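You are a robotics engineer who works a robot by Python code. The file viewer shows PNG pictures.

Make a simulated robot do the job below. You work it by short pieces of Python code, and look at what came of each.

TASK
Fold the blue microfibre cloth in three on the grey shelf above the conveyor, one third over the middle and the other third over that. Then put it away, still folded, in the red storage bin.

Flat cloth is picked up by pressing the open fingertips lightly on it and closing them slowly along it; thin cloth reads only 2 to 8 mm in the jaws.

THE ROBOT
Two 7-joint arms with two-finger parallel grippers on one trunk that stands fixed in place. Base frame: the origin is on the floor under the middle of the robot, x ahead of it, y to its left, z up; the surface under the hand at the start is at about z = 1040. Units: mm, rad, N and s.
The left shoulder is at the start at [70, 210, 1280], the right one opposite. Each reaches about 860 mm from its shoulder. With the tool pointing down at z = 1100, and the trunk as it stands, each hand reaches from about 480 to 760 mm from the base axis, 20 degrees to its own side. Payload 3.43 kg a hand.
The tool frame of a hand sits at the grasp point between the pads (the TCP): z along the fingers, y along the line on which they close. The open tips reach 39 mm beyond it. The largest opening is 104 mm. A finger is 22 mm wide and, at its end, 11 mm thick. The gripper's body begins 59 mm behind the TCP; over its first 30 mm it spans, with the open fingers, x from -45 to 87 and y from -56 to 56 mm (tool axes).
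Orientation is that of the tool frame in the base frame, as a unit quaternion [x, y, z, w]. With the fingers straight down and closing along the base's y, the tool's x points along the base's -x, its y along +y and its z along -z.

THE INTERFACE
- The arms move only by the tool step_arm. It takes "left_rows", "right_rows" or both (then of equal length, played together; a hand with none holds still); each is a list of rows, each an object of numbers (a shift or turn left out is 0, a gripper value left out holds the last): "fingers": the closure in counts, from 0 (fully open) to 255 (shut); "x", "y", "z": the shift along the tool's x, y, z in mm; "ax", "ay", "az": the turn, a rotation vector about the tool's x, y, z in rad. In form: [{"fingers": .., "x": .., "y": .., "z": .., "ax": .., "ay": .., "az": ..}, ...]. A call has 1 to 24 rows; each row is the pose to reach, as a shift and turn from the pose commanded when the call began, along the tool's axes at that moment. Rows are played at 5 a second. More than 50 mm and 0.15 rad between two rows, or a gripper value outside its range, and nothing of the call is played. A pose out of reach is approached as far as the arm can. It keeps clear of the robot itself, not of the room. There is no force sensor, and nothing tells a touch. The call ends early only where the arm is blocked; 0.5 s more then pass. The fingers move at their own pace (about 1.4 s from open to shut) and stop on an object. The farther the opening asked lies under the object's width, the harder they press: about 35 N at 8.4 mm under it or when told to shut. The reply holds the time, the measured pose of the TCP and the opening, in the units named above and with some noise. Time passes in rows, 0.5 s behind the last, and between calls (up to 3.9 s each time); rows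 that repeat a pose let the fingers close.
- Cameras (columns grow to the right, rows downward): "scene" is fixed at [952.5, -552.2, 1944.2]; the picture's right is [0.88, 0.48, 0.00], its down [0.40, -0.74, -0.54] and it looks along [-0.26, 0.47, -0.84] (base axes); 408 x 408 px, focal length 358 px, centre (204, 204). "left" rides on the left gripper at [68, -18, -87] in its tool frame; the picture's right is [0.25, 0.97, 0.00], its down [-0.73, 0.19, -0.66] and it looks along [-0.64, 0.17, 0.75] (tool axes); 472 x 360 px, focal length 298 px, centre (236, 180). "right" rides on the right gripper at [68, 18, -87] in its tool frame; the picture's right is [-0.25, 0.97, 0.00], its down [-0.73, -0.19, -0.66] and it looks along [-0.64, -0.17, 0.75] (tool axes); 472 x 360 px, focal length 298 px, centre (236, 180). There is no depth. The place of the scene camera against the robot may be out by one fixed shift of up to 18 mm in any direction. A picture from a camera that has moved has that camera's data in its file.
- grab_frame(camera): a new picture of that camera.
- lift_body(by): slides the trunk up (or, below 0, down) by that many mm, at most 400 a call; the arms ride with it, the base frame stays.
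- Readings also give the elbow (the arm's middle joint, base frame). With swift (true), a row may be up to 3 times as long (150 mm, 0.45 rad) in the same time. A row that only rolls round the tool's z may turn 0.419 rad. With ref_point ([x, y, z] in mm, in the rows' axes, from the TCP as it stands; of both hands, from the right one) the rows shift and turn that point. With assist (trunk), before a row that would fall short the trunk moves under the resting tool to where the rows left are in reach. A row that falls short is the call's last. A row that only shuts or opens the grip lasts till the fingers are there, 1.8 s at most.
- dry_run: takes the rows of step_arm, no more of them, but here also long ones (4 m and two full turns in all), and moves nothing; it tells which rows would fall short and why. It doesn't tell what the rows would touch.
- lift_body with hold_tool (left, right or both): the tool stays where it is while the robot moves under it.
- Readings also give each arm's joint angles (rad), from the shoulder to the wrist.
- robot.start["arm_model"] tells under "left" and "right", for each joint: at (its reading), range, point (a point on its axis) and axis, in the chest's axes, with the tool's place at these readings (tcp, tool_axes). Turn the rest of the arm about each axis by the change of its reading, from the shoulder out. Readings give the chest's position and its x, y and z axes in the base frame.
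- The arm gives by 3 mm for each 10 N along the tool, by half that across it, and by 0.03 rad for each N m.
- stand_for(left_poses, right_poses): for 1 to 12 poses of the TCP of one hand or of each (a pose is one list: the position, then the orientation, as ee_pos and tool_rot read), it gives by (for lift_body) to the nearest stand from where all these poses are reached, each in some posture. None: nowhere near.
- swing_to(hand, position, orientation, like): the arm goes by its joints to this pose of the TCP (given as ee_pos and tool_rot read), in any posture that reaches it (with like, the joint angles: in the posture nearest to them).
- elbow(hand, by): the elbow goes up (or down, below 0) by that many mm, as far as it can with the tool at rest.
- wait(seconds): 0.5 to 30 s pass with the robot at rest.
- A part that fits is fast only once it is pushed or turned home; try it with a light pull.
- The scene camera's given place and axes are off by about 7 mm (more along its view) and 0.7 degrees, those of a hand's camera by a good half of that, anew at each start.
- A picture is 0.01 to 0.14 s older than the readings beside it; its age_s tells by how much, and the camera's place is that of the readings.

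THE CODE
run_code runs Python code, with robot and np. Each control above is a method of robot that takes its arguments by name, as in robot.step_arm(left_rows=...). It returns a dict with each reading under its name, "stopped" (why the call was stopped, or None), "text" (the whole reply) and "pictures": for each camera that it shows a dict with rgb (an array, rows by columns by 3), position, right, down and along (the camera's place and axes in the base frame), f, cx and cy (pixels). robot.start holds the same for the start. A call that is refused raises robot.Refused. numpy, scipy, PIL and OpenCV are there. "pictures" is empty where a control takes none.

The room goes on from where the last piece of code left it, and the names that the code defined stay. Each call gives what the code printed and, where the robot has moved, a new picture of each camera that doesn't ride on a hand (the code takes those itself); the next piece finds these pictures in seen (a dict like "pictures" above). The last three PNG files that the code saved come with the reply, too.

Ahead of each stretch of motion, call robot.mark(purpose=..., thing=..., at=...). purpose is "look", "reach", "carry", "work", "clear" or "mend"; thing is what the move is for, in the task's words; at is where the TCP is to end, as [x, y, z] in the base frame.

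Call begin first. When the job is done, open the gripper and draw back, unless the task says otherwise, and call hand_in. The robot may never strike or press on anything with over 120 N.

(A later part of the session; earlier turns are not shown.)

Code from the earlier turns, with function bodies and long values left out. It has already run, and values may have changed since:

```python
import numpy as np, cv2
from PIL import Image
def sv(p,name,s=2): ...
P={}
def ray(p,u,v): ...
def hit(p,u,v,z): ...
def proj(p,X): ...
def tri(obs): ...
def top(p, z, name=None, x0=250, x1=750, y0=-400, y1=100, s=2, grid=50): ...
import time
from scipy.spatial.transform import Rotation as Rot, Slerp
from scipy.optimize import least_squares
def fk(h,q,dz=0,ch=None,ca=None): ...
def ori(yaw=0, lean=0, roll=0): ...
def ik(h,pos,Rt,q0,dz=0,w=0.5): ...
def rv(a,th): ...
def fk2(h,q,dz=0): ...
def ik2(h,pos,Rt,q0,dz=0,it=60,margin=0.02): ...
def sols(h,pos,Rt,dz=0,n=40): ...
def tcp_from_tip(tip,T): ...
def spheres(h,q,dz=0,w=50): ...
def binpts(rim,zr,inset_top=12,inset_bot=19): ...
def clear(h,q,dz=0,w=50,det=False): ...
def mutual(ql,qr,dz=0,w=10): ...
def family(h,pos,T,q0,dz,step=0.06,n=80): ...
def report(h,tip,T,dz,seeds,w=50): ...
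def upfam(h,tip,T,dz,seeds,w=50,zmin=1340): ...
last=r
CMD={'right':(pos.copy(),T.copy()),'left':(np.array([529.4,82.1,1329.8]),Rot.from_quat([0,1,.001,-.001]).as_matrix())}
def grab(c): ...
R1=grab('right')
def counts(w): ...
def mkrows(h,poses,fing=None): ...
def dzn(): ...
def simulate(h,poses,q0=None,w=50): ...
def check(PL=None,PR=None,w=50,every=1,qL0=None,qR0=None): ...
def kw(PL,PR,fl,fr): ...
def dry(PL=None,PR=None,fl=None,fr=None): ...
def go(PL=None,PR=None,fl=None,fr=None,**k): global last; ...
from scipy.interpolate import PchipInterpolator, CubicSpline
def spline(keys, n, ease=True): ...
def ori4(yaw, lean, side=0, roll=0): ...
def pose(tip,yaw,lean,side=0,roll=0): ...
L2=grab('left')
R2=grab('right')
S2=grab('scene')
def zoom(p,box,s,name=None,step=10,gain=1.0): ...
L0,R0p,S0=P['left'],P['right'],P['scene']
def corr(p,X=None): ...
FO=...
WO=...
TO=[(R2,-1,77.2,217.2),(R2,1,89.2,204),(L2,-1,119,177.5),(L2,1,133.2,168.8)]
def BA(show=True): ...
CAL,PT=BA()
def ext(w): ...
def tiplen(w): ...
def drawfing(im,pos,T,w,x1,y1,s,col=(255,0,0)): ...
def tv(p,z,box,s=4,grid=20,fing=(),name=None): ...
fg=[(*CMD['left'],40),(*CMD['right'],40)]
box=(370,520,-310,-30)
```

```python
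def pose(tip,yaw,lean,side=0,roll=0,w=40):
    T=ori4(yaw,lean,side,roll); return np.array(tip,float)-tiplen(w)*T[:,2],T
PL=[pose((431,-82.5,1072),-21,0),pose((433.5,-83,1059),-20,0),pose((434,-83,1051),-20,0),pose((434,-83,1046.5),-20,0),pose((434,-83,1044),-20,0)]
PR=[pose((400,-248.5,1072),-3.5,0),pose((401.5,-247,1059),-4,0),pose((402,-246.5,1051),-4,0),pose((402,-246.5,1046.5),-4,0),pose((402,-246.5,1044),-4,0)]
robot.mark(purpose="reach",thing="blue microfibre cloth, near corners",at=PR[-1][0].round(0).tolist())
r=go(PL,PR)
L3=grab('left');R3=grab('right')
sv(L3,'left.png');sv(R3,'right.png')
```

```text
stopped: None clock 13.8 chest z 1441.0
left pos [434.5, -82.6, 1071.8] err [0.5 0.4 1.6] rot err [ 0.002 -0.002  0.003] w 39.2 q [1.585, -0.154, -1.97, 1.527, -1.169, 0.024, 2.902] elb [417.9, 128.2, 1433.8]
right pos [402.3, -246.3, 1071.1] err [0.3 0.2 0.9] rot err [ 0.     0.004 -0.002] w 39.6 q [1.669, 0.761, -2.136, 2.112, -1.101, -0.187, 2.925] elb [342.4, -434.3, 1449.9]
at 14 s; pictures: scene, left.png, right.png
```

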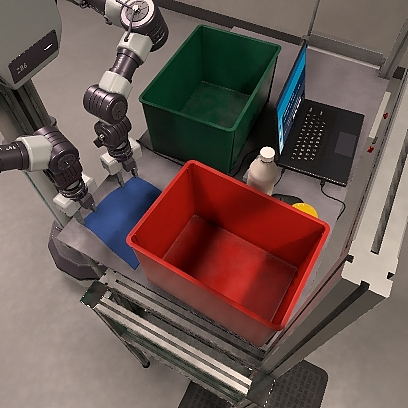

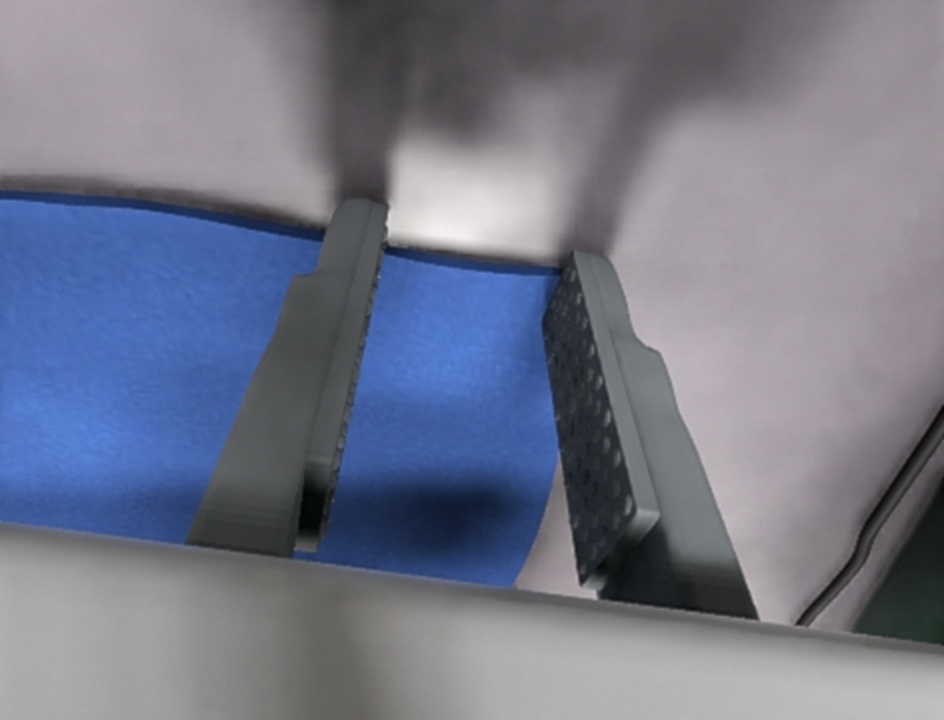

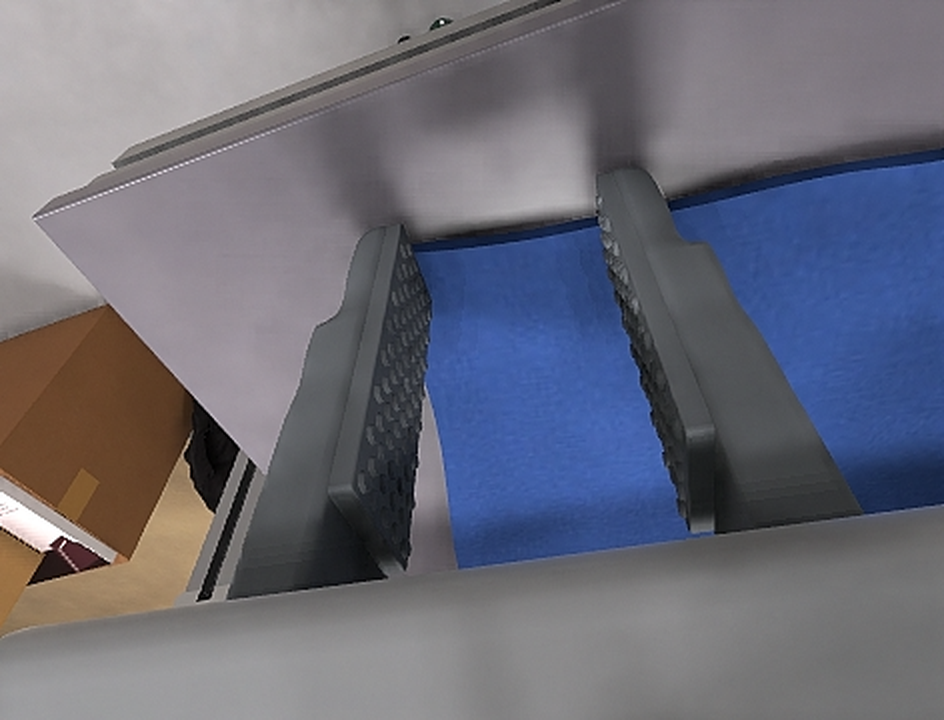

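```python
def cdir(yaw): return np.array([-np.sin(np.radians(yaw)),np.cos(np.radians(yaw)),0])
def pinchpose(c,yaw,sgn,w0,w,z,comp=0.85,lean=0):
    tip=np.array([c[0],c[1],z])+sgn*cdir(yaw)*comp*(w0-w)/2
    return pose(tip,yaw,lean,w=w)
ws=[36,32,28,28]; fw=[40,36,32,28]
PL=[pinchpose((434,-83),-20,-1,40,w,1043.5) for w in ws]; PR=[pinchpose((402,-246.5),-4,1,40,w,1043.2) for w in ws]
f=[counts(w) for w in fw]
robot.mark(purpose="work",thing="blue microfibre cloth, pinch near corners",at=PR[-1][0].round(0).tolist())
r=go(PL,PR,f,f)
L4=grab('left');R4=grab('right')
zoom(L4,(130,70,350,310),5,'a.png',gain=1.3); zoom(R4,(150,60,380,300),5,'b.png',gain=1.4);
```

```text
stopped: None clock 19.8 chest z 1441.2
left pos [432.4, -87.4, 1069.4] err [0.1 0.4 2.1] rot err [-0.001 -0.004  0.003] w 27.4 q [1.578, -0.171, -1.972, 1.508, -1.169, 0.023, 2.904] elb [413.0, 125.0, 1434.5]
right pos [403.4, -241.3, 1069.1] err [1.  0.1 2.1] rot err [-0.004 -0.002  0.   ] w 26.9 q [1.66, 0.75, -2.133, 2.107, -1.098, -0.194, 2.932] elb [347.9, -432.5, 1449.5]
at 20 s; pictures: scene, a.png, b.png
```

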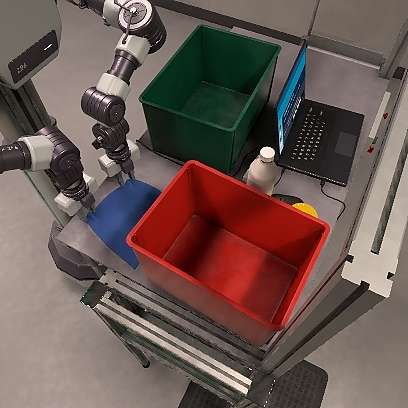

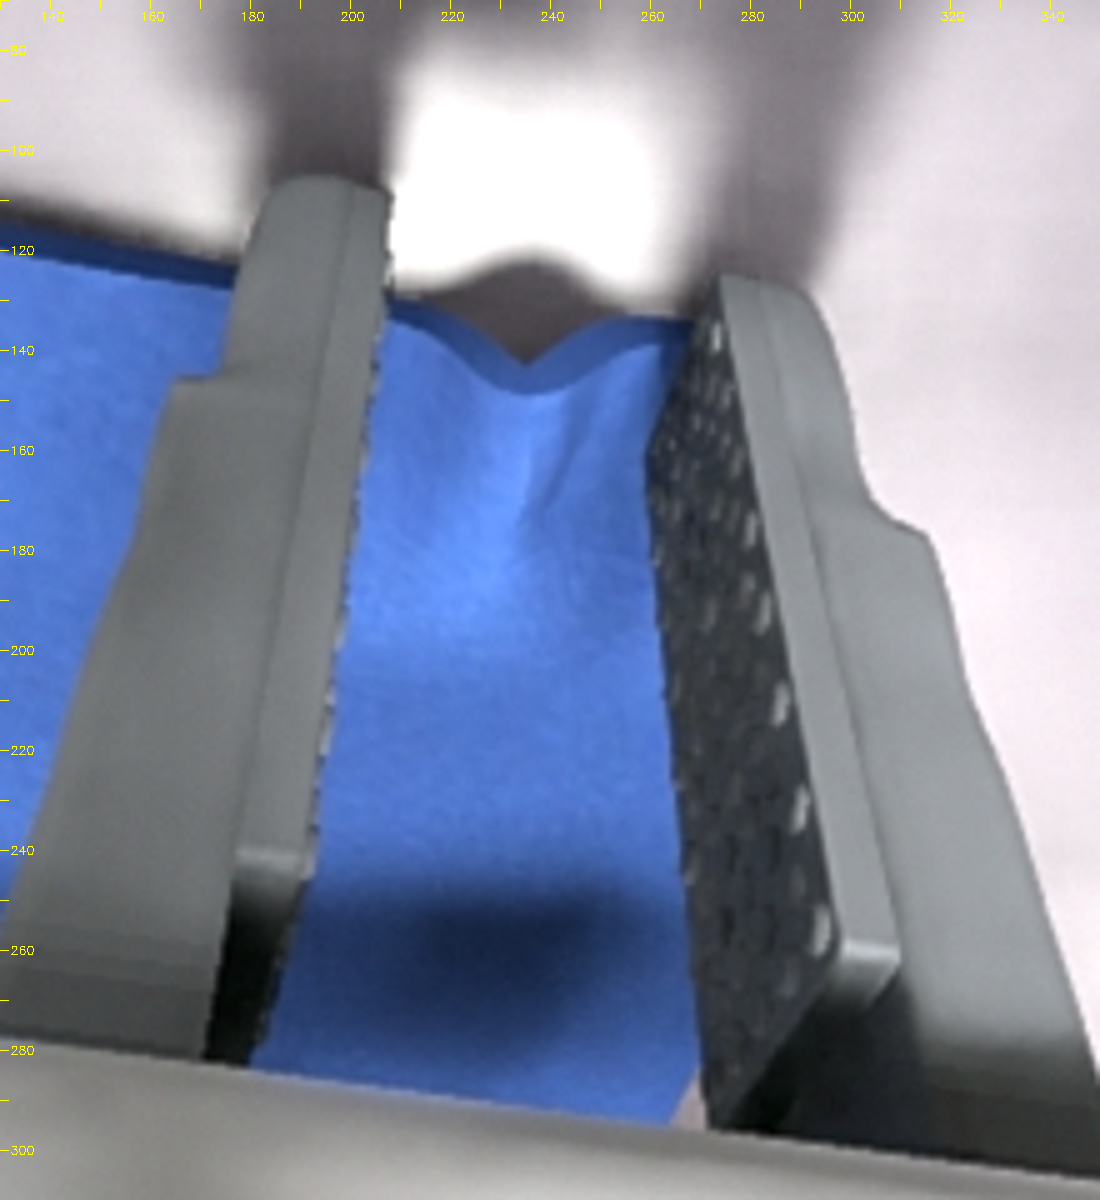

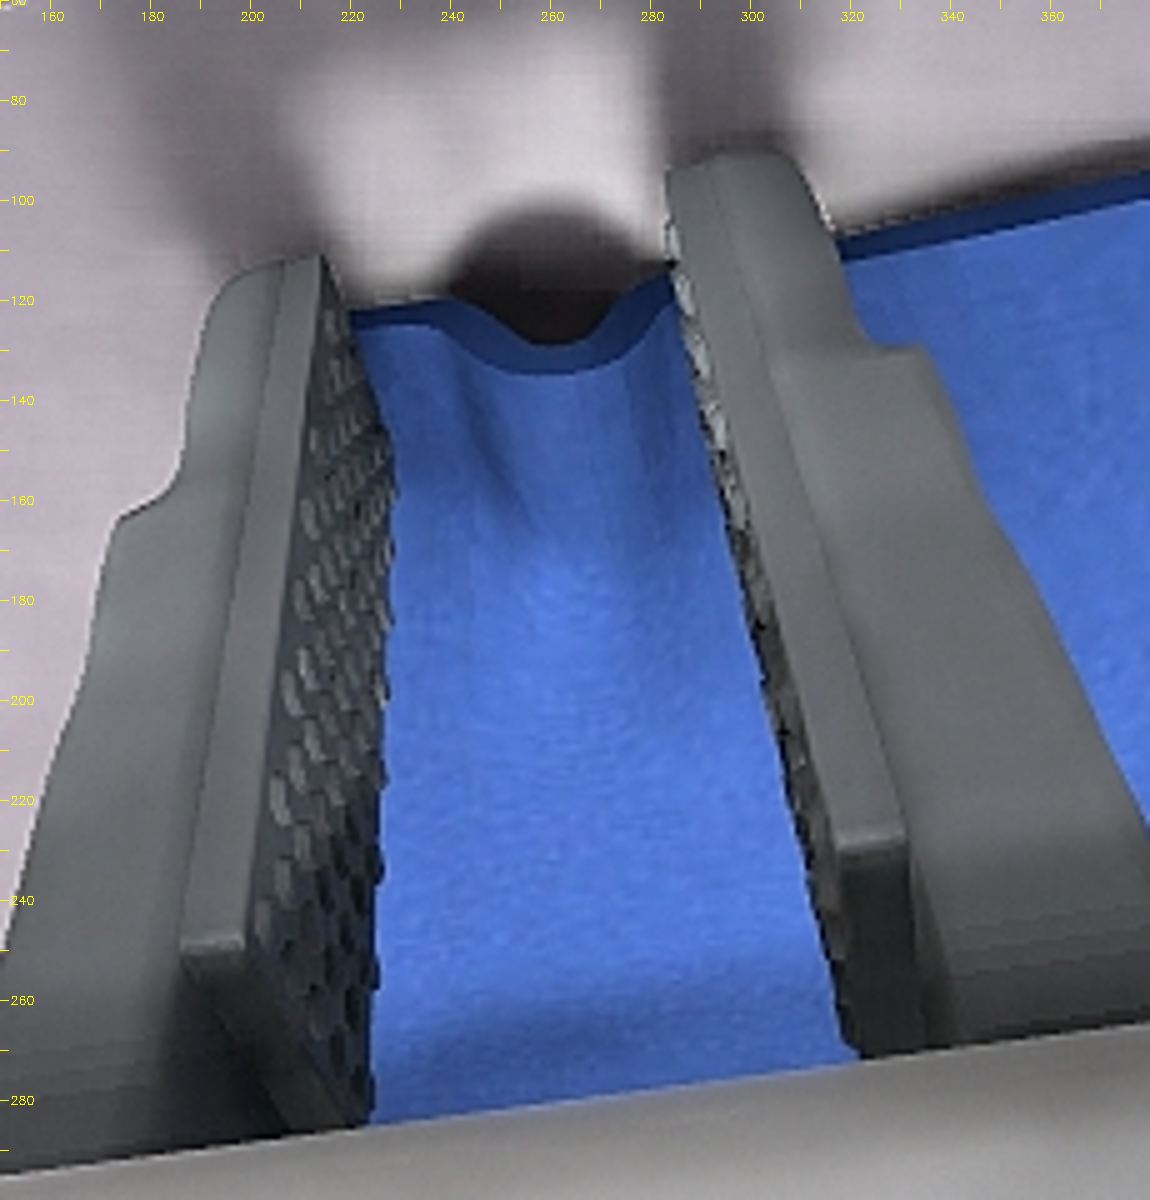

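```python
FO+=[(L4,1,1,1,274,125),(L4,1,-1,1,259.4,162),(L4,1,1,0,298,259),(L4,-1,1,1,208,107.6),(L4,-1,1,0,191,241),(R4,-1,1,1,214,110.8),(R4,-1,-1,1,229,148),(R4,-1,1,0,199,249),(R4,1,1,1,283,94),(R4,1,1,0,318.4,229.6)]
WO['shelf'].append((R3,16.5,108.3))
CAL,PT=BA(False)
```

```text
rms 0.81 max 2.1 geom [ 10.4  10.5 -30.9  38.9   0.9 -13.6 -12.8] [0.2 0.2 0.8 0.7 0.2 0.3 0.2] [28, 40]
left [-0.3 -0.6 -6.9] [ 0.06  0.3  -0.08]
right [-7.5  4.4 -0.7] [ 0.   -0.19  0.01]
scene [-5.7 -0.8  5.3] [0.14 0.28 0.35]
A [ 437.3  -55.  1047.6] [1.1 0.8 1.6]
B [ 394.3 -273.4 1048. ] [0.9 0.9 1.6]
C [ 612.8 -317.4 1046.4] [1.7 1.3 1.6]
D [ 658.4 -100.5 1046.6] [2.3 1.5 1.7]
shelf [ 364.2 -340.8 1042.9] [0.7 1.2 1.3]
grn [ 706.    58.5 1263.5] [2.6 1.4 2.1]
b1 [ 656.9 -310.2 1051.5] [6.9 1.8 5.4]
b2 [ 661.5 -104.8 1055.7] [2.5 1.5 2.4]
at 20 s; pictures: none, as the robot has not moved
```

```python
def ext(w):
    return -(np.sqrt(80**2-(w/2-7)**2)-np.sqrt(80**2-45**2))
print([round(ext(w),1) for w in (104,70,50,40,27,10,0)])
ws=[24,20,16,12,8,4,4,4]; fw=[28,24,20,16,12,8,0,0]
PL=[pinchpose((434,-83),-20,-1,40,w,1042.0) for w in ws]; PR=[pinchpose((402,-246.5),-4,1,40,w,1041.7) for w in ws]
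f=[counts(w) for w in fw]
robot.mark(purpose="work",thing="blue microfibre cloth, pinch near corners",at=PR[-1][0].round(0).tolist())
r=go(PL,PR,f,f)
L5=grab('left');R5=grab('right')
e1=np.array([np.cos(np.radians(-11.5)),np.sin(np.radians(-11.5)),0]); e2=np.array([-e1[1],e1[0],0])
GL=PL[-1][0].copy();GR=PR[-1][0].copy();GL[2]=GR[2]=1043
def arc(fwd,up,out,lean,side,yl=-20,yr=-4):
    return pose(GL+e1*fwd+e2*out+[0,0,up],yl,lean,side,w=4),pose(GR+e1*fwd-e2*out+[0,0,up],yr,lean,-side*.6,w=4)
if 0.8<r['left_width']<10 and 0.8<r['right_width']<10:
    A=[arc(*a) for a in [(1,5,0,0,.5),(4,14,.5,0,1.5),(9,24,1,0,3),(16,34,1.5,-.5,5),(25,43,2,-1,7),(35,50,2,-1.5,9)]]
    PL=[a[0] for a in A];PR=[a[1] for a in A]
    robot.mark(purpose="work",thing="blue microfibre cloth, fold near third",at=PR[-1][0].round(0).tolist())
    r=go(PL,PR)
    L6=grab('left');R6=grab('right');S6=grab('scene')
    Image.fromarray(np.vstack([np.hstack([L5['rgb'],R5['rgb']]),np.hstack([L6['rgb'],R6['rgb']])])).resize((1416,1080),Image.LANCZOS).save('a.png')
    zoom(S6,(50,140,190,280),7,'c.png',gain=1.3)
else:
    sv(L5,'a.png');sv(R5,'b.png')
```

```text
[np.float64(-0.0), np.float64(-8.8), np.float64(-11.8), np.float64(-12.8), np.float64(-13.6), np.float64(-13.8), np.float64(-13.5)]
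stopped: None clock 22.5 chest z 1441.0
left pos [428.5, -98.2, 1065.5] err [-0.3 -0.8 -1.8] rot err [-0.002 -0.002  0.005] w 4.1 q [1.569, -0.197, -1.967, 1.491, -1.176, 0.023, 2.913] elb [414.1, 114.3, 1428.9]
right pos [401.4, -230.3, 1067.8] err [-1.7  0.9  0.8] rot err [-0.006  0.    -0.002] w 4.1 q [1.649, 0.723, -2.122, 2.112, -1.1, -0.201, 2.965] elb [352.8, -425.7, 1444.7]
stopped: None clock 24.2 chest z 1435.6
left pos [466.1, -101.5, 1118.9] err [ 0.7 -2.6  0.9] rot err [ 0.003 -0.005  0.002] w 4.1 q [1.662, -0.079, -1.887, 1.459, -1.112, 0.197, 2.784] elb [421.3, 153.5, 1455.0]
right pos [437.4, -241.2, 1117.8] err [-0.1  1.4 -0.4] rot err [-0.007 -0.004 -0.005] w 4.1 q [1.791, 0.812, -2.082, 2.047, -1.101, 0.024, 2.829] elb [331.8, -448.8, 1476.9]
at 24 s; pictures: scene, a.png, c.png
```

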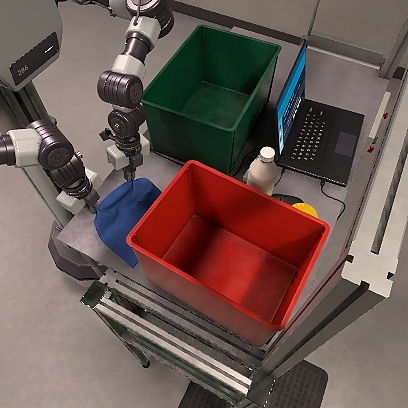

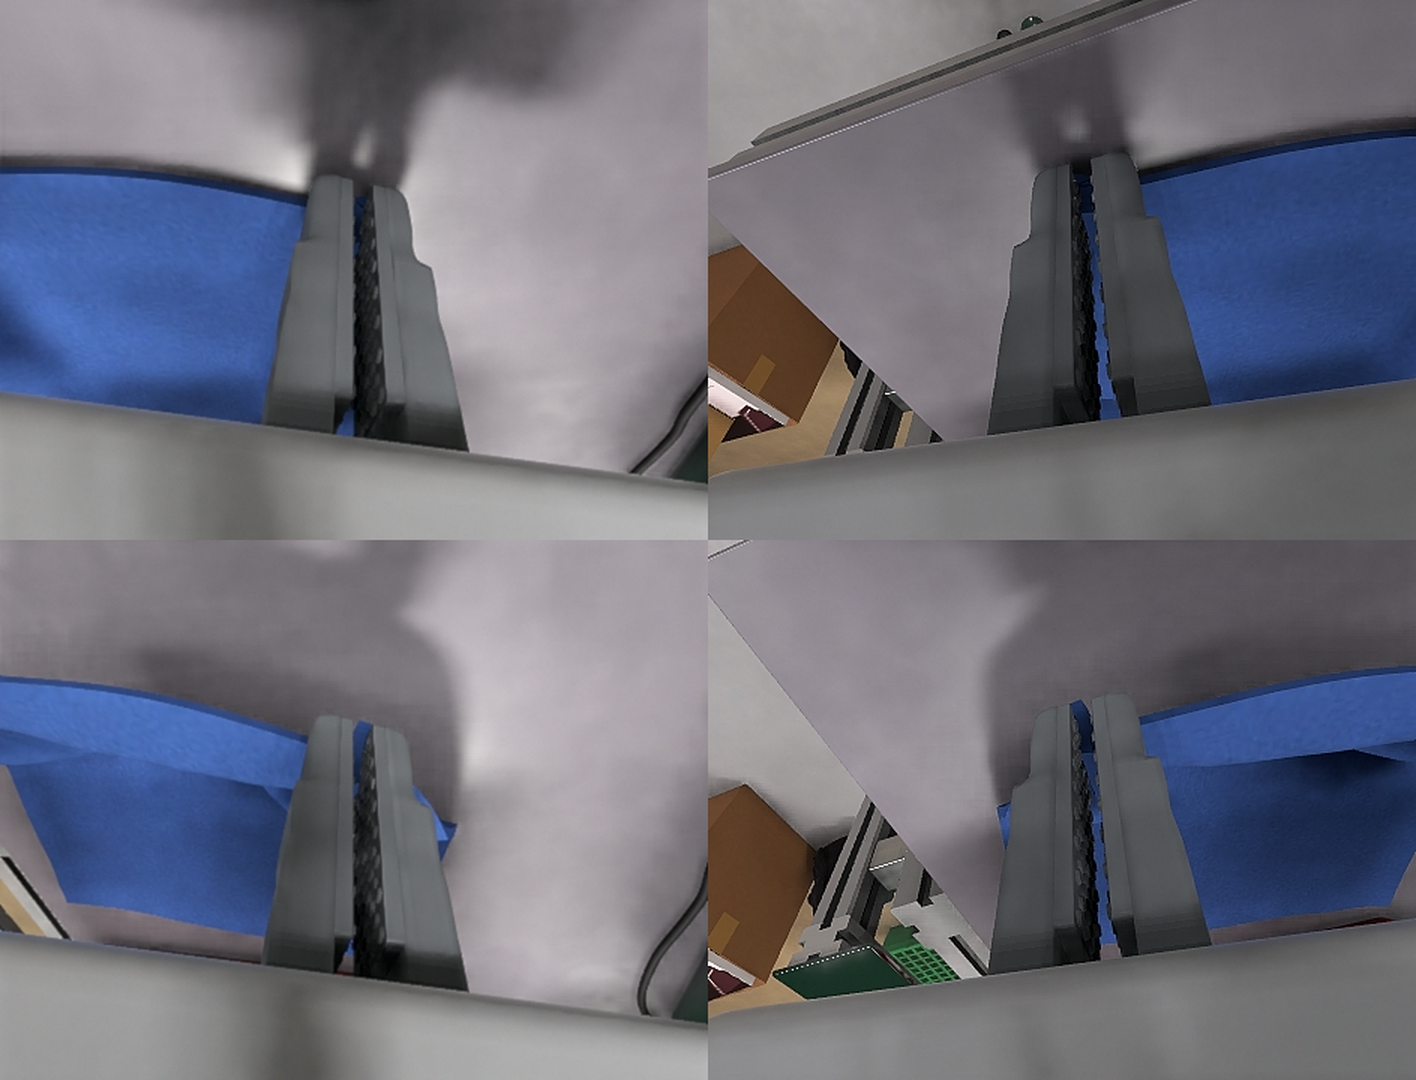

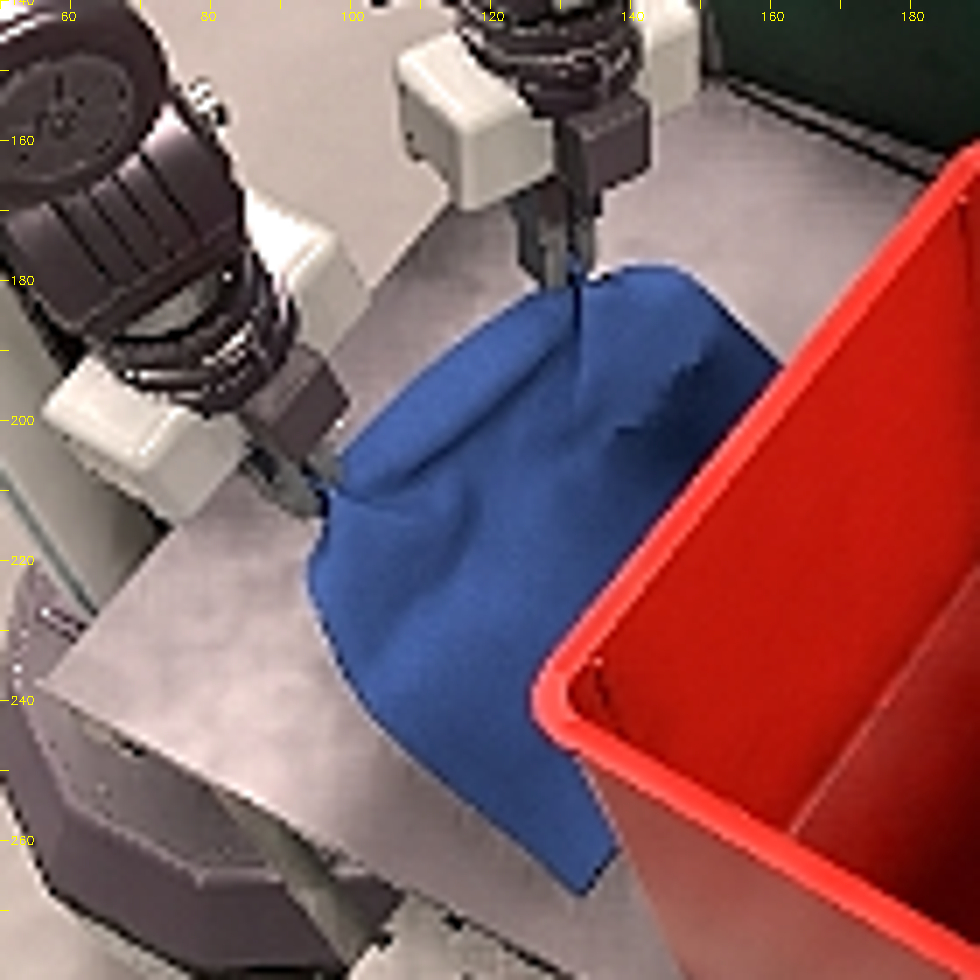

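```python
def spheres(h,q,dz=0,w=50):
    p,T,pts,axs=fk2(h,q,dz); C=[];r=[];tag=[]
    def add(c,rr,t): C.append(c);r.append(rr);tag.append(t)
    for s in np.linspace(0.3,1,5): add(pts[1]+s*(pts[3]-pts[1]),52,0)
    for s in np.linspace(.2,1,5): add(pts[3]+s*(pts[4]-pts[3]),44,1)
    for s in (-22,0,22): add(pts[4]+s*axs[4],46,2)
    for s in (-14,14): add(pts[5]+s*axs[5],40,3)
    for z in (-165,-140,-118): add(p+T@[0,0,z],35,4)
    for y in (-36,0,36):
        for z in (-78,-95): add(p+T@[0,y,z],27,5)
    for z in (-82,-100): add(p+T@[-30,0,z],19,5)
    sy=-18 if h=='left' else 18
    add(p+T@[74,sy,-93],21,6); add(p+T@[60,sy,-115],18,6)
    for s in (-1,1):
        for z in (-45,-20,5): add(p+T@[0,s*(w/2+8),z+ext(w)],14,7)
    return np.array(C),np.array(r),np.array(tag)
print(fk2('left',last['left_joint angles'],dzn())[0].round(1),last['left_ee_pos'],fk2('right',last['right_joint angles'],dzn())[0].round(1),last['right_ee_pos'])
A=[arc(*a) for a in [(46,56,2,-3,10),(58,61,2,-5,11),(70,63,2,-7,12),(82,62,2,-9,13),(94,58,2,-11,14),(105,52,2,-12,15),(115,44,2,-12,16),(124,34,2,-11,17)]]
PL=[a[0] for a in A];PR=[a[1] for a in A]
check(PL,PR,w=4); dry(PL,PR)
tv(S6,1045,(380,680,-340,-20),3,name='a.png');
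```

```text
[ 461.8  -98.3 1123.1] [466.1, -101.5, 1118.9] [ 432.8 -240.  1121.7] [437.4, -241.2, 1117.8]
 0 l e0 [ 1.66 -0.11 -1.91  1.34 -1.12  0.29  2.7 ] elbz 1458 r118 g79 s97 | r e0 [ 1.79  0.79 -2.08  1.95 -1.11  0.11  2.76] elbz 1481 r144 g240 s98 |  mut 43
 1 l e0 [ 1.67 -0.14 -1.93  1.22 -1.12  0.39  2.63] elbz 1459 r101 g83 s101 | r e0 [ 1.8   0.77 -2.08  1.86 -1.12  0.19  2.71] elbz 1483 r128 g244 s103 |  mut 45
 2 l e0 [ 1.67 -0.18 -1.97  1.09 -1.13  0.49  2.55] elbz 1458 r84 g86 s103 | r e0 [ 1.8   0.74 -2.09  1.77 -1.13  0.26  2.65] elbz 1484 r112 g248 s104 |  mut 46
 3 l e0 [ 1.66 -0.24 -2.04  0.93 -1.13  0.62  2.46] elbz 1453 r64 g87 s101 | r e0 [ 1.79  0.71 -2.1   1.67 -1.14  0.33  2.58] elbz 1482 r94 g253 s103 |  mut 48
 4 l e0 [ 1.64 -0.33 -2.18  0.73 -1.12  0.81  2.38] elbz 1442 r43 g88 s97 | r e0 [ 1.77  0.67 -2.12  1.56 -1.14  0.4   2.51] elbz 1479 r73 g258 s99 |  mut 50
 5 l e0 [ 1.62 -0.4  -2.36  0.61 -1.    1.    2.41] elbz 1431 r26 g85 s91 | r e0 [ 1.75  0.64 -2.13  1.47 -1.14  0.45  2.46] elbz 1474 r56 g263 s92 |  mut 52
 6 l e0 [ 1.62 -0.4  -2.48  0.62 -0.78  1.08  2.58] elbz 1428 r14 g81 s82 | r e0 [ 1.73  0.61 -2.15  1.41 -1.12  0.47  2.42] elbz 1468 r43 g268 s84 |  mut 55
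 7 l e0 [ 1.59 -0.4  -2.53  0.59 -0.67  1.1   2.64] elbz 1418 r4 g76 s72 | r e0 [ 1.71  0.61 -2.15  1.36 -1.1   0.47  2.4 ] elbz 1461 r35 g273 s74 |  mut 59
every row is in reach
at 24 s; pictures: scene, a.png
```

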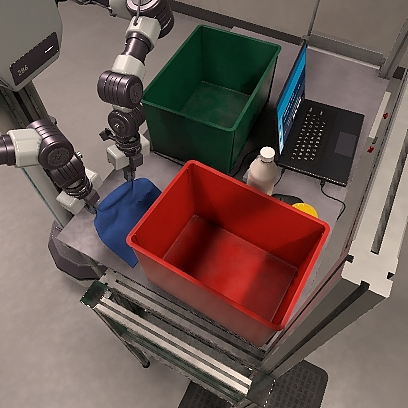

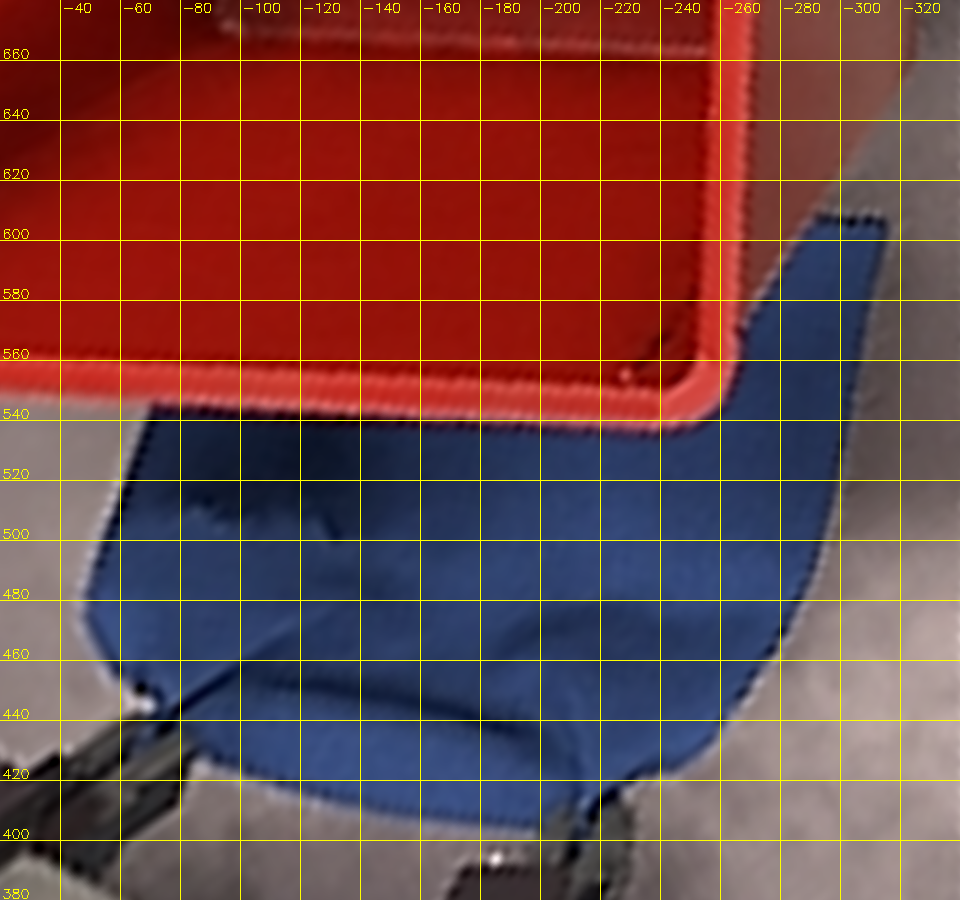

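```python
def arc(fwd,up,out,ll,lr,side,yl=-20,yr=-4):
    return pose(GL+e1*fwd+e2*out+[0,0,up],yl,ll,side,w=4),pose(GR+e1*fwd-e2*out+[0,0,up],yr,lr,-side*.6,w=4)
A=[arc(*a) for a in [(44,55,2,-3,-3.5,10),(55,60,2,-4.5,-6,11),(67,62,2,-6,-9,12),(79,61,2,-7.5,-12,13),(90,58,2,-8.5,-14,14),(98,55,2,-9,-15,14.5)]]
PL=[a[0] for a in A];PR=[a[1] for a in A]
robot.mark(purpose="work",thing="blue microfibre cloth, fold near third",at=PR[-1][0].round(0).tolist())
r=go(PL,PR)
L7=grab('left');R7=grab('right');S7=grab('scene')
sv(L7,'a.png');sv(R7,'b.png');zoom(S7,(50,140,190,280),7,'c.png',gain=1.3);
```

```text
stopped: None clock 25.9 chest z 1434.9
left pos [531.9, -111.8, 1122.7] err [ 0.8 -1.4  0.5] rot err [0.003 0.001 0.001] w 4.1 q [1.644, -0.26, -2.056, 0.845, -1.127, 0.667, 2.405] elb [403.3, 91.5, 1446.4]
right pos [503.2, -255.8, 1121.5] err [-1.8  1.1 -0.7] rot err [-0.008 -0.    -0.002] w 4.1 q [1.754, 0.634, -2.117, 1.491, -1.183, 0.48, 2.461] elb [367.8, -399.4, 1475.6]
at 26 s; pictures: scene, a.png, b.png, c.png
```

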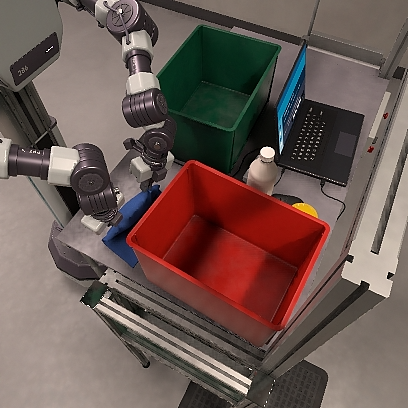

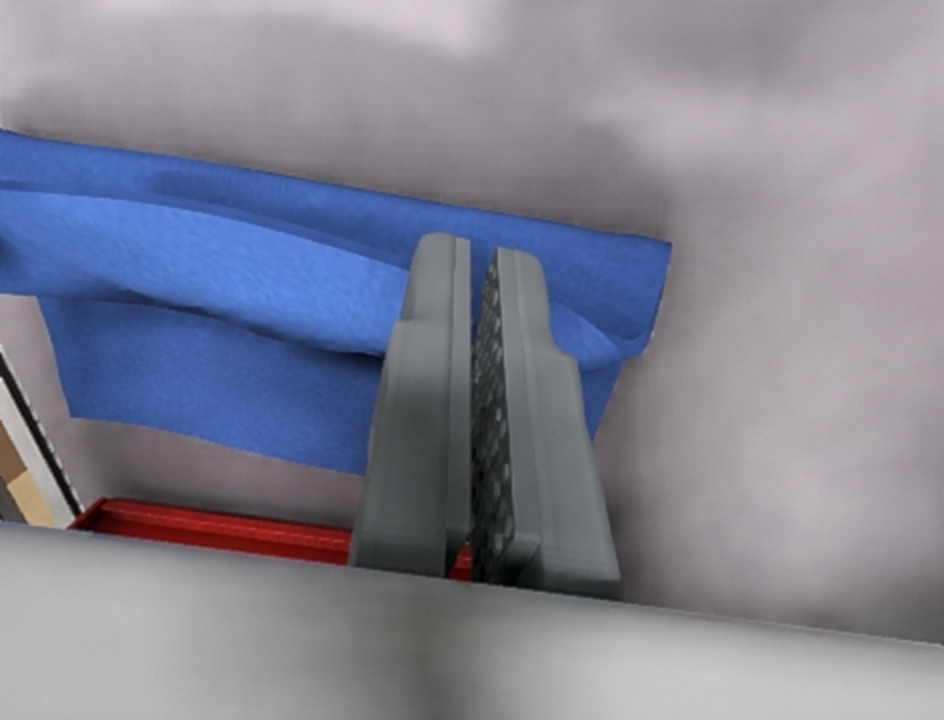

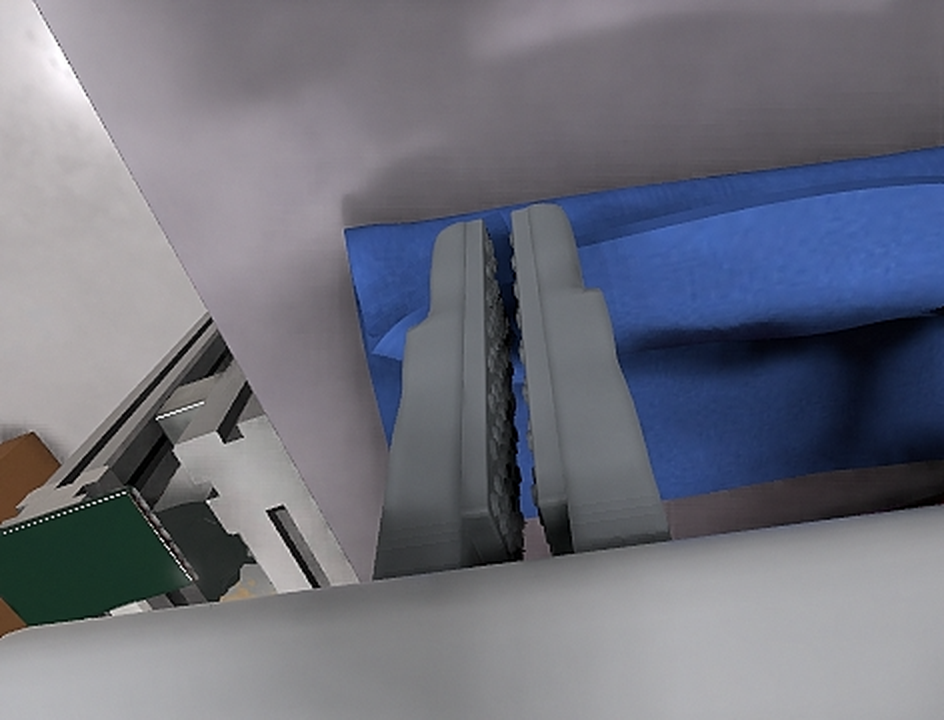

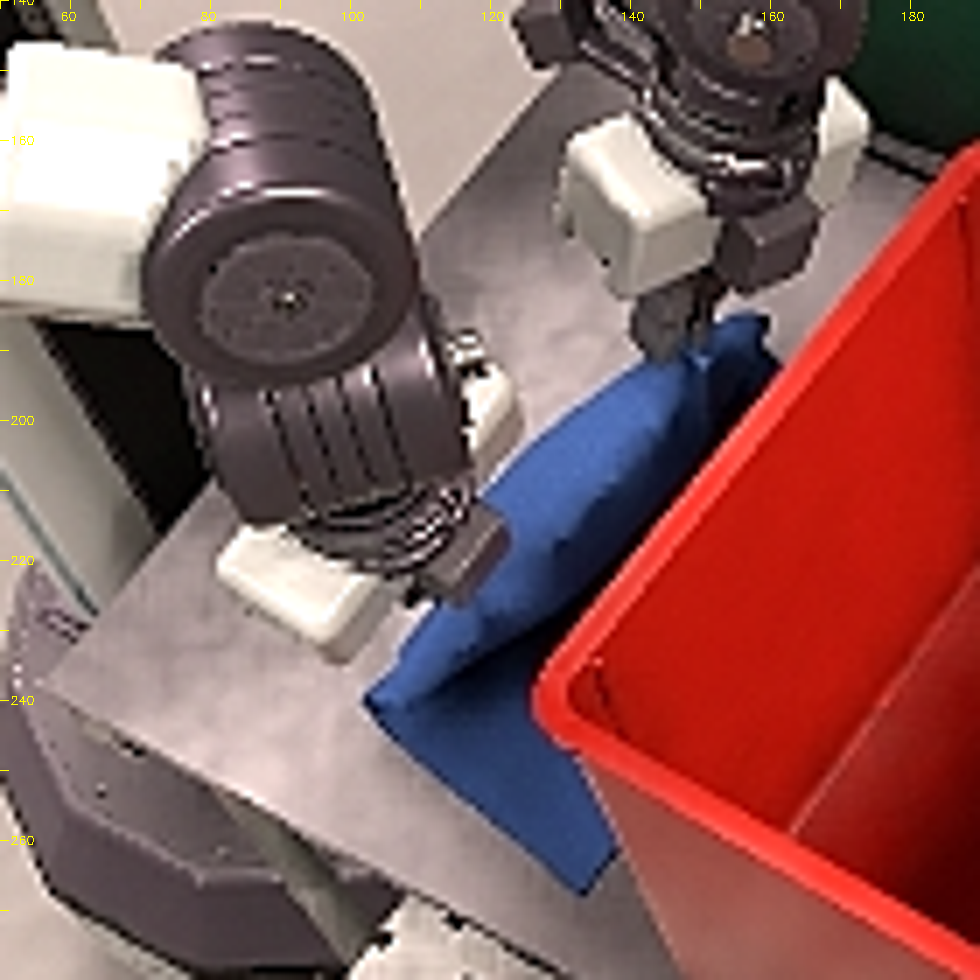

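```python
print('right fold end',tri([(corr(R7),172.5,115),(corr(S7),102,240)]))
print('left fold end',tri([(corr(L7),335.5,121.5),(corr(S7),158,185)]))
print('C',tri([(corr(L7),36,208.5),(corr(S7),133,267.6)]))
box=(420,690,-340,-30)
tv(L7,1046,box,3,name='a.png');tv(R7,1046,box,3,name='b.png');
for p,pts in ((L7,[(0,65),(100,84),(200,100),(280,113),(335,121)]),(R7,[(172,115),(230,107),(300,96),(400,82),(471,74)])):
    for z in (1053,1058): print(z,[hit(corr(p),u,v,z)[:2].round(0).tolist() for u,v in pts])
```

```text
right fold end (array([ 488.42958216, -290.76288125, 1057.09273347]), [np.float64(0.45482123717920425), np.float64(0.45482123717911654)])
left fold end (array([ 530.74000428,  -67.67716389, 1068.93011197]), [np.float64(1.2426664295771972), np.float64(1.2426664295773013)])
C (array([ 608.00033701, -314.55440176, 1049.26423808]), [np.float64(1.534899526276584), np.float64(1.5348995262766645)])
1053 [[491.0, -283.0], [507.0, -212.0], [520.0, -147.0], [529.0, -99.0], [535.0, -67.0]]
1058 [[491.0, -277.0], [506.0, -208.0], [519.0, -145.0], [528.0, -98.0], [533.0, -68.0]]
1053 [[489.0, -292.0], [495.0, -260.0], [503.0, -220.0], [514.0, -162.0], [524.0, -120.0]]
1058 [[488.0, -291.0], [494.0, -260.0], [501.0, -221.0], [513.0, -165.0], [522.0, -124.0]]
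at 26 s; pictures: a.png, b.png
```

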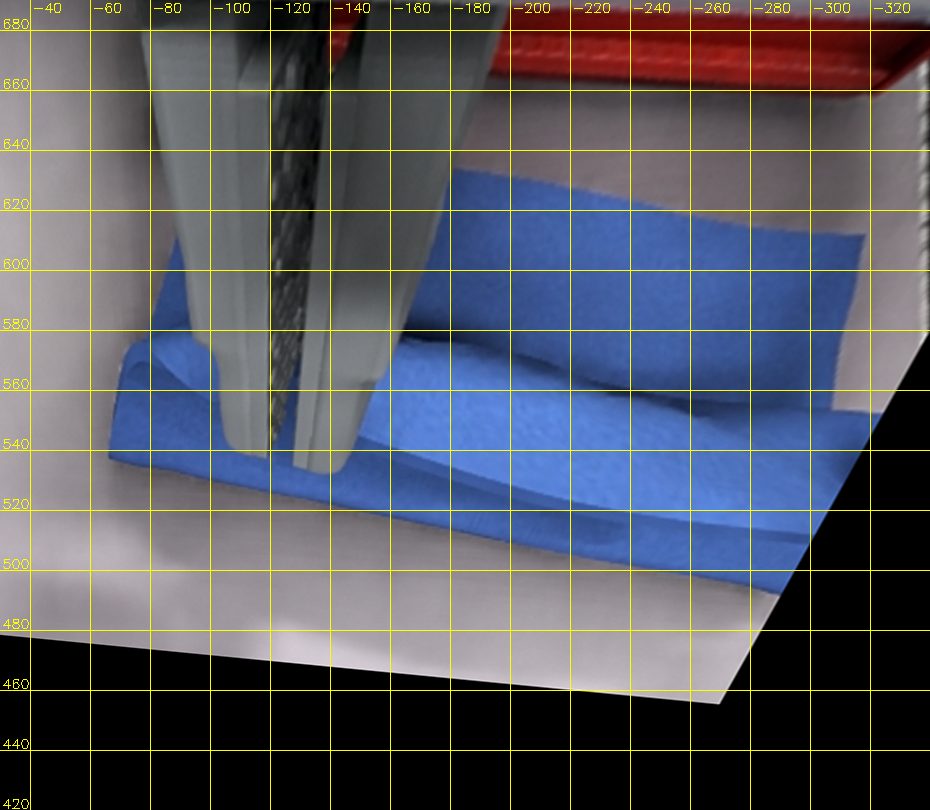

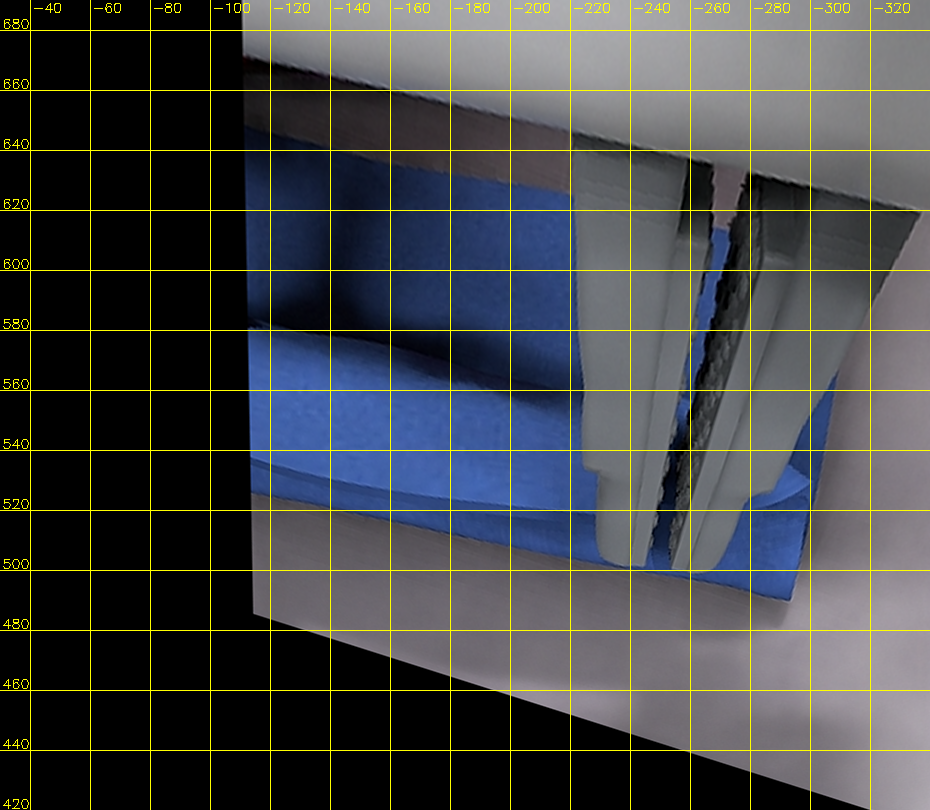

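```python
import shutil,os
print(os.cpu_count())
def sim2d(ell,path,tclamp,T,nc=4,beta=0.004,air=2.0,mu=0.6,N=46,h=5.0,dt=2e-4,rec=()):
    # batch side-view model of a heavy elastic sheet; path(t)->(B,3): edge x, z, tilt
    B=len(ell); g=9810.; x=np.zeros((B,N,2)); x[:,:,0]=np.arange(N)*h; v=np.zeros_like(x); kb=(g*ell**3/h**4*h)[:,None]; ks=2.5e6; out={}
    I,J=np.triu_indices(N,3); m=(I<30); I,J=I[m],J[m]; pairs=None
    for it in range(int(T/dt)):
        t=it*dt; d=x[:,1:]-x[:,:-1]; l=np.sqrt((d*d).sum(2)); u=d/l[...,None]; n=np.stack([-u[...,1],u[...,0]],-1); dv=v[:,1:]-v[:,:-1]
        Tn=ks*(l-h)+300*(dv*u).sum(2)
        th=np.arctan2(u[:,:-1,0]*u[:,1:,1]-u[:,:-1,1]*u[:,1:,0],(u[:,:-1]*u[:,1:]).sum(2)); om=(dv*n).sum(2)/l
        M=kb*(th+beta*(om[:,1:]-om[:,:-1])); Q=np.zeros((B,N-1)); Q[:,1:]+=M; Q[:,:-1]-=M
        fs=Tn[...,None]*u+Q[...,None]*n; f=-air*v; f[:,:-1]+=fs; f[:,1:]-=fs; f[...,1]-=g
        pen=np.maximum(0,-x[...,1]); Nn=np.maximum(0,1e6*pen-600*v[...,1]*(pen>0)); f[...,1]+=Nn; f[...,0]-=np.clip(3000*v[...,0],-mu*Nn,mu*Nn)
        if it%50==0:
            dd=x[:,I]-x[:,J]; b,k=np.nonzero((dd*dd).sum(2)<100); pairs=(b,I[k],J[k])
        b,i,j=pairs
        if len(b):
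            dd=x[b,i]-x[b,j]; ll=np.sqrt((dd*dd).sum(1)); c=ll<5
            if c.any():
                b,i,j,dd,ll=b[c],i[c],j[c],dd[c],ll[c]; nn=dd/ll[:,None]; rv_=v[b,i]-v[b,j]; vn=(rv_*nn).sum(1); Fn=np.maximum(0,3e5*(5-ll)-200*vn); vt=rv_-vn[:,None]*nn; s=np.sqrt((vt*vt).sum(1))+1e-9
                F=Fn[:,None]*nn-(np.minimum(500*s,.3*Fn)/s)[:,None]*vt; np.add.at(f,(b,i),F); np.add.at(f,(b,j),-F)
        v+=f*dt
        if t<tclamp:
            p=path(t+dt); tgt=p[:,None,:2]+np.arange(nc)[None,:,None]*h*np.stack([np.cos(p[:,2]),-np.sin(p[:,2])],-1)[:,None]
            v[:,:nc]=(tgt-x[:,:nc])/dt
        x+=v*dt
        for r_ in rec:
            if abs(t-r_)<dt/2: out[r_]=x.copy()
    out['end']=x.copy(); return out
def plot2d(sets,labels,name,cols=4,s=1.6):
    B=len(labels); W,H=int(200*s),int(90*s); im=np.full((H*((B+cols-1)//cols),W*cols,3),255,np.uint8)
    for b in range(B):
        ox,oy=(b%cols)*W+5,(b//cols+1)*H-8
        for xx in (75,150): cv2.line(im,(int(ox+xx*s),oy+6),(int(ox+xx*s),oy-8),(0,160,0),1)
        for X,c in zip(sets,[(170,170,170),(255,0,0),(0,0,255)][-len(sets):]):
            Xb=X[b][X[b][:,0]<195]; cv2.polylines(im,[np.stack([ox+Xb[:,0]*s,oy-Xb[:,1]*s],1).astype(np.int32)],False,c,1,cv2.LINE_AA)
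        cv2.putText(im,labels[b],(ox,oy-H+24),0,.4,(0,0,0),1)
    Image.fromarray(im).save(name)
ell=np.array([8,10,12,14,16,18,20,24.])
kp=PchipInterpolator([0,.35,.7,1.,1.5],[[0,0,0],[30,48,.03],[64,61,.13],[93,55,.21],[93,55,.21]])
t0=time.time(); o=sim2d(ell,lambda t:np.tile(kp(t),(len(ell),1)),1.3,2.2,nc=5,beta=0.0012,rec=(0.4,1.29)); print(time.time()-t0)
plot2d([o[0.4],o[1.29],o['end']],['l=%g'%e for e in ell],'a.png',cols=3,s=2)
```

```text
2
6.177457571029663
at 26 s; pictures: a.png
```

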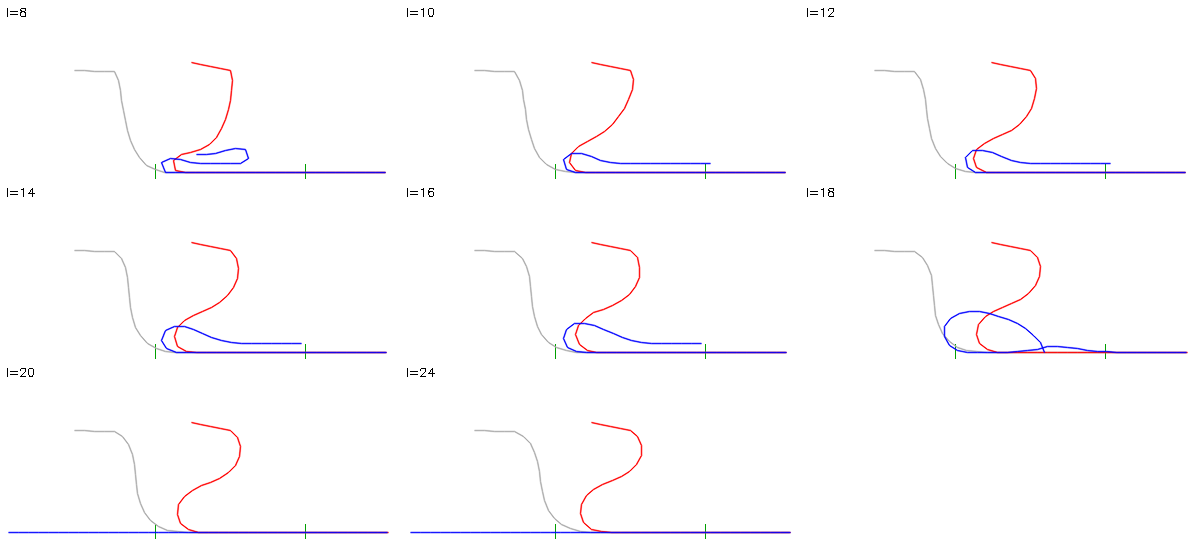

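```python
def stats(X):
    out=[]
    for x in X:
        d=np.diff(x,axis=0); a=np.unwrap(np.arctan2(d[::-1,1],d[::-1,0]))[::-1]; sh=x[-1,0]-225
        k=np.argmin(x[:,0]) ; 
        idx=np.nonzero(d[:,0]<0)[0]
        if len(idx)==0: out.append('open'); continue
        f=(idx.max()+1)*5; hem=idx.min()*5
        out.append('ap%.0f e%.0f h%d H%.0f'%(x[idx.max()+1,0]-sh,x[0,0]-sh,hem,x[:,1].max()))
    return out
ells=[9,11,13,15]; ends=[(95,55),(92,45),(85,45),(98,45),(92,35),(85,35),(100,35)]
ell=np.array([e for _ in ends for e in ells],float); E=np.array([p for p in ends for e in ells],float)
kp=PchipInterpolator([0,.4,.8,1.2,1.3],[[0,0,0],[26,50,.03],[62,62,.13],[95,55,.21],[95,55,.21]])
def path(t):
    p=np.tile(kp(min(t,1.3)),(len(ell),1)); s=np.clip((t-1.3)/.3,0,1); s=s*s*(3-2*s); p[:,:2]+=s*(E-[95,55]); return p
for beta,air in ((0.001,1.),(0.004,10.)):
    o=sim2d(ell,path,1.8,2.9,nc=6,beta=beta,air=air,rec=(1.29,1.79))
    print('now',stats(o[1.29])[:4]); st=stats(o['end'])
    for i,p in enumerate(ends): print(p,st[4*i:4*i+4])
plot2d([o[1.29],o[1.79],o['end']],['l=%g %s'%(e,p) for e,p in zip(ell,E)],'a.png')
```

```text
now ['ap92 e95 h35 H55', 'ap90 e95 h35 H55', 'ap89 e95 h35 H55', 'ap90 e95 h35 H55']
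(95, 55) ['ap89 e106 h35 H13', 'ap85 e162 h0 H10', 'ap85 e162 h0 H12', 'ap83 e157 h0 H14']
(92, 45) ['ap89 e110 h30 H12', 'ap82 e157 h0 H10', 'ap82 e99 h30 H17', 'ap83 e157 h0 H14']
(85, 45) ['ap83 e92 h35 H12', 'ap80 e152 h0 H10', 'ap80 e152 h0 H12', 'ap73 e137 h0 H13']
(98, 45) ['ap91 e97 h40 H12', 'ap87 e167 h0 H10', 'ap90 e172 h0 H12', 'ap86 e162 h0 H14']
(92, 35) ['ap86 e110 h30 H13', 'ap85 e162 h0 H10', 'ap88 e167 h0 H12', 'ap83 e157 h0 H14']
(85, 35) ['ap79 e152 h0 H8', 'ap82 e157 h0 H10', 'ap80 e152 h0 H12', 'ap76 e142 h0 H14']
(100, 35) ['ap89 e106 h35 H13', 'ap90 e172 h0 H10', 'ap90 e172 h0 H12', 'ap91 e172 h0 H14']
now ['ap91 e95 h35 H55', 'ap90 e95 h35 H55', 'ap89 e95 h35 H55', 'ap90 e95 h35 H55']
(95, 55) ['ap86 e102 h35 H13', 'ap85 e162 h0 H10', 'ap85 e162 h0 H12', 'ap83 e157 h0 H14']
(92, 45) ['ap86 e101 h35 H13', 'ap85 e162 h0 H10', 'ap82 e157 h0 H12', 'ap81 e152 h0 H14']
(85, 45) ['ap78 e86 h35 H13', 'ap80 e152 h0 H10', 'ap77 e147 h0 H12', 'ap76 e142 h0 H14']
(98, 45) ['ap91 e102 h40 H13', 'ap90 e172 h0 H10', 'ap87 e167 h0 H12', 'ap86 e162 h0 H14']
(92, 35) ['ap86 e102 h35 H13', 'ap85 e162 h0 H10', 'ap82 e157 h0 H12', 'ap83 e157 h0 H14']
(85, 35) ['ap83 e86 h40 H13', 'ap80 e152 h0 H10', 'ap77 e147 h0 H12', 'ap78 e147 h0 H14']
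(100, 35) ['ap89 e106 h35 H13', 'ap90 e172 h0 H10', 'ap90 e172 h0 H12', 'ap88 e167 h0 H14']
at 26 s; pictures: a.png
```

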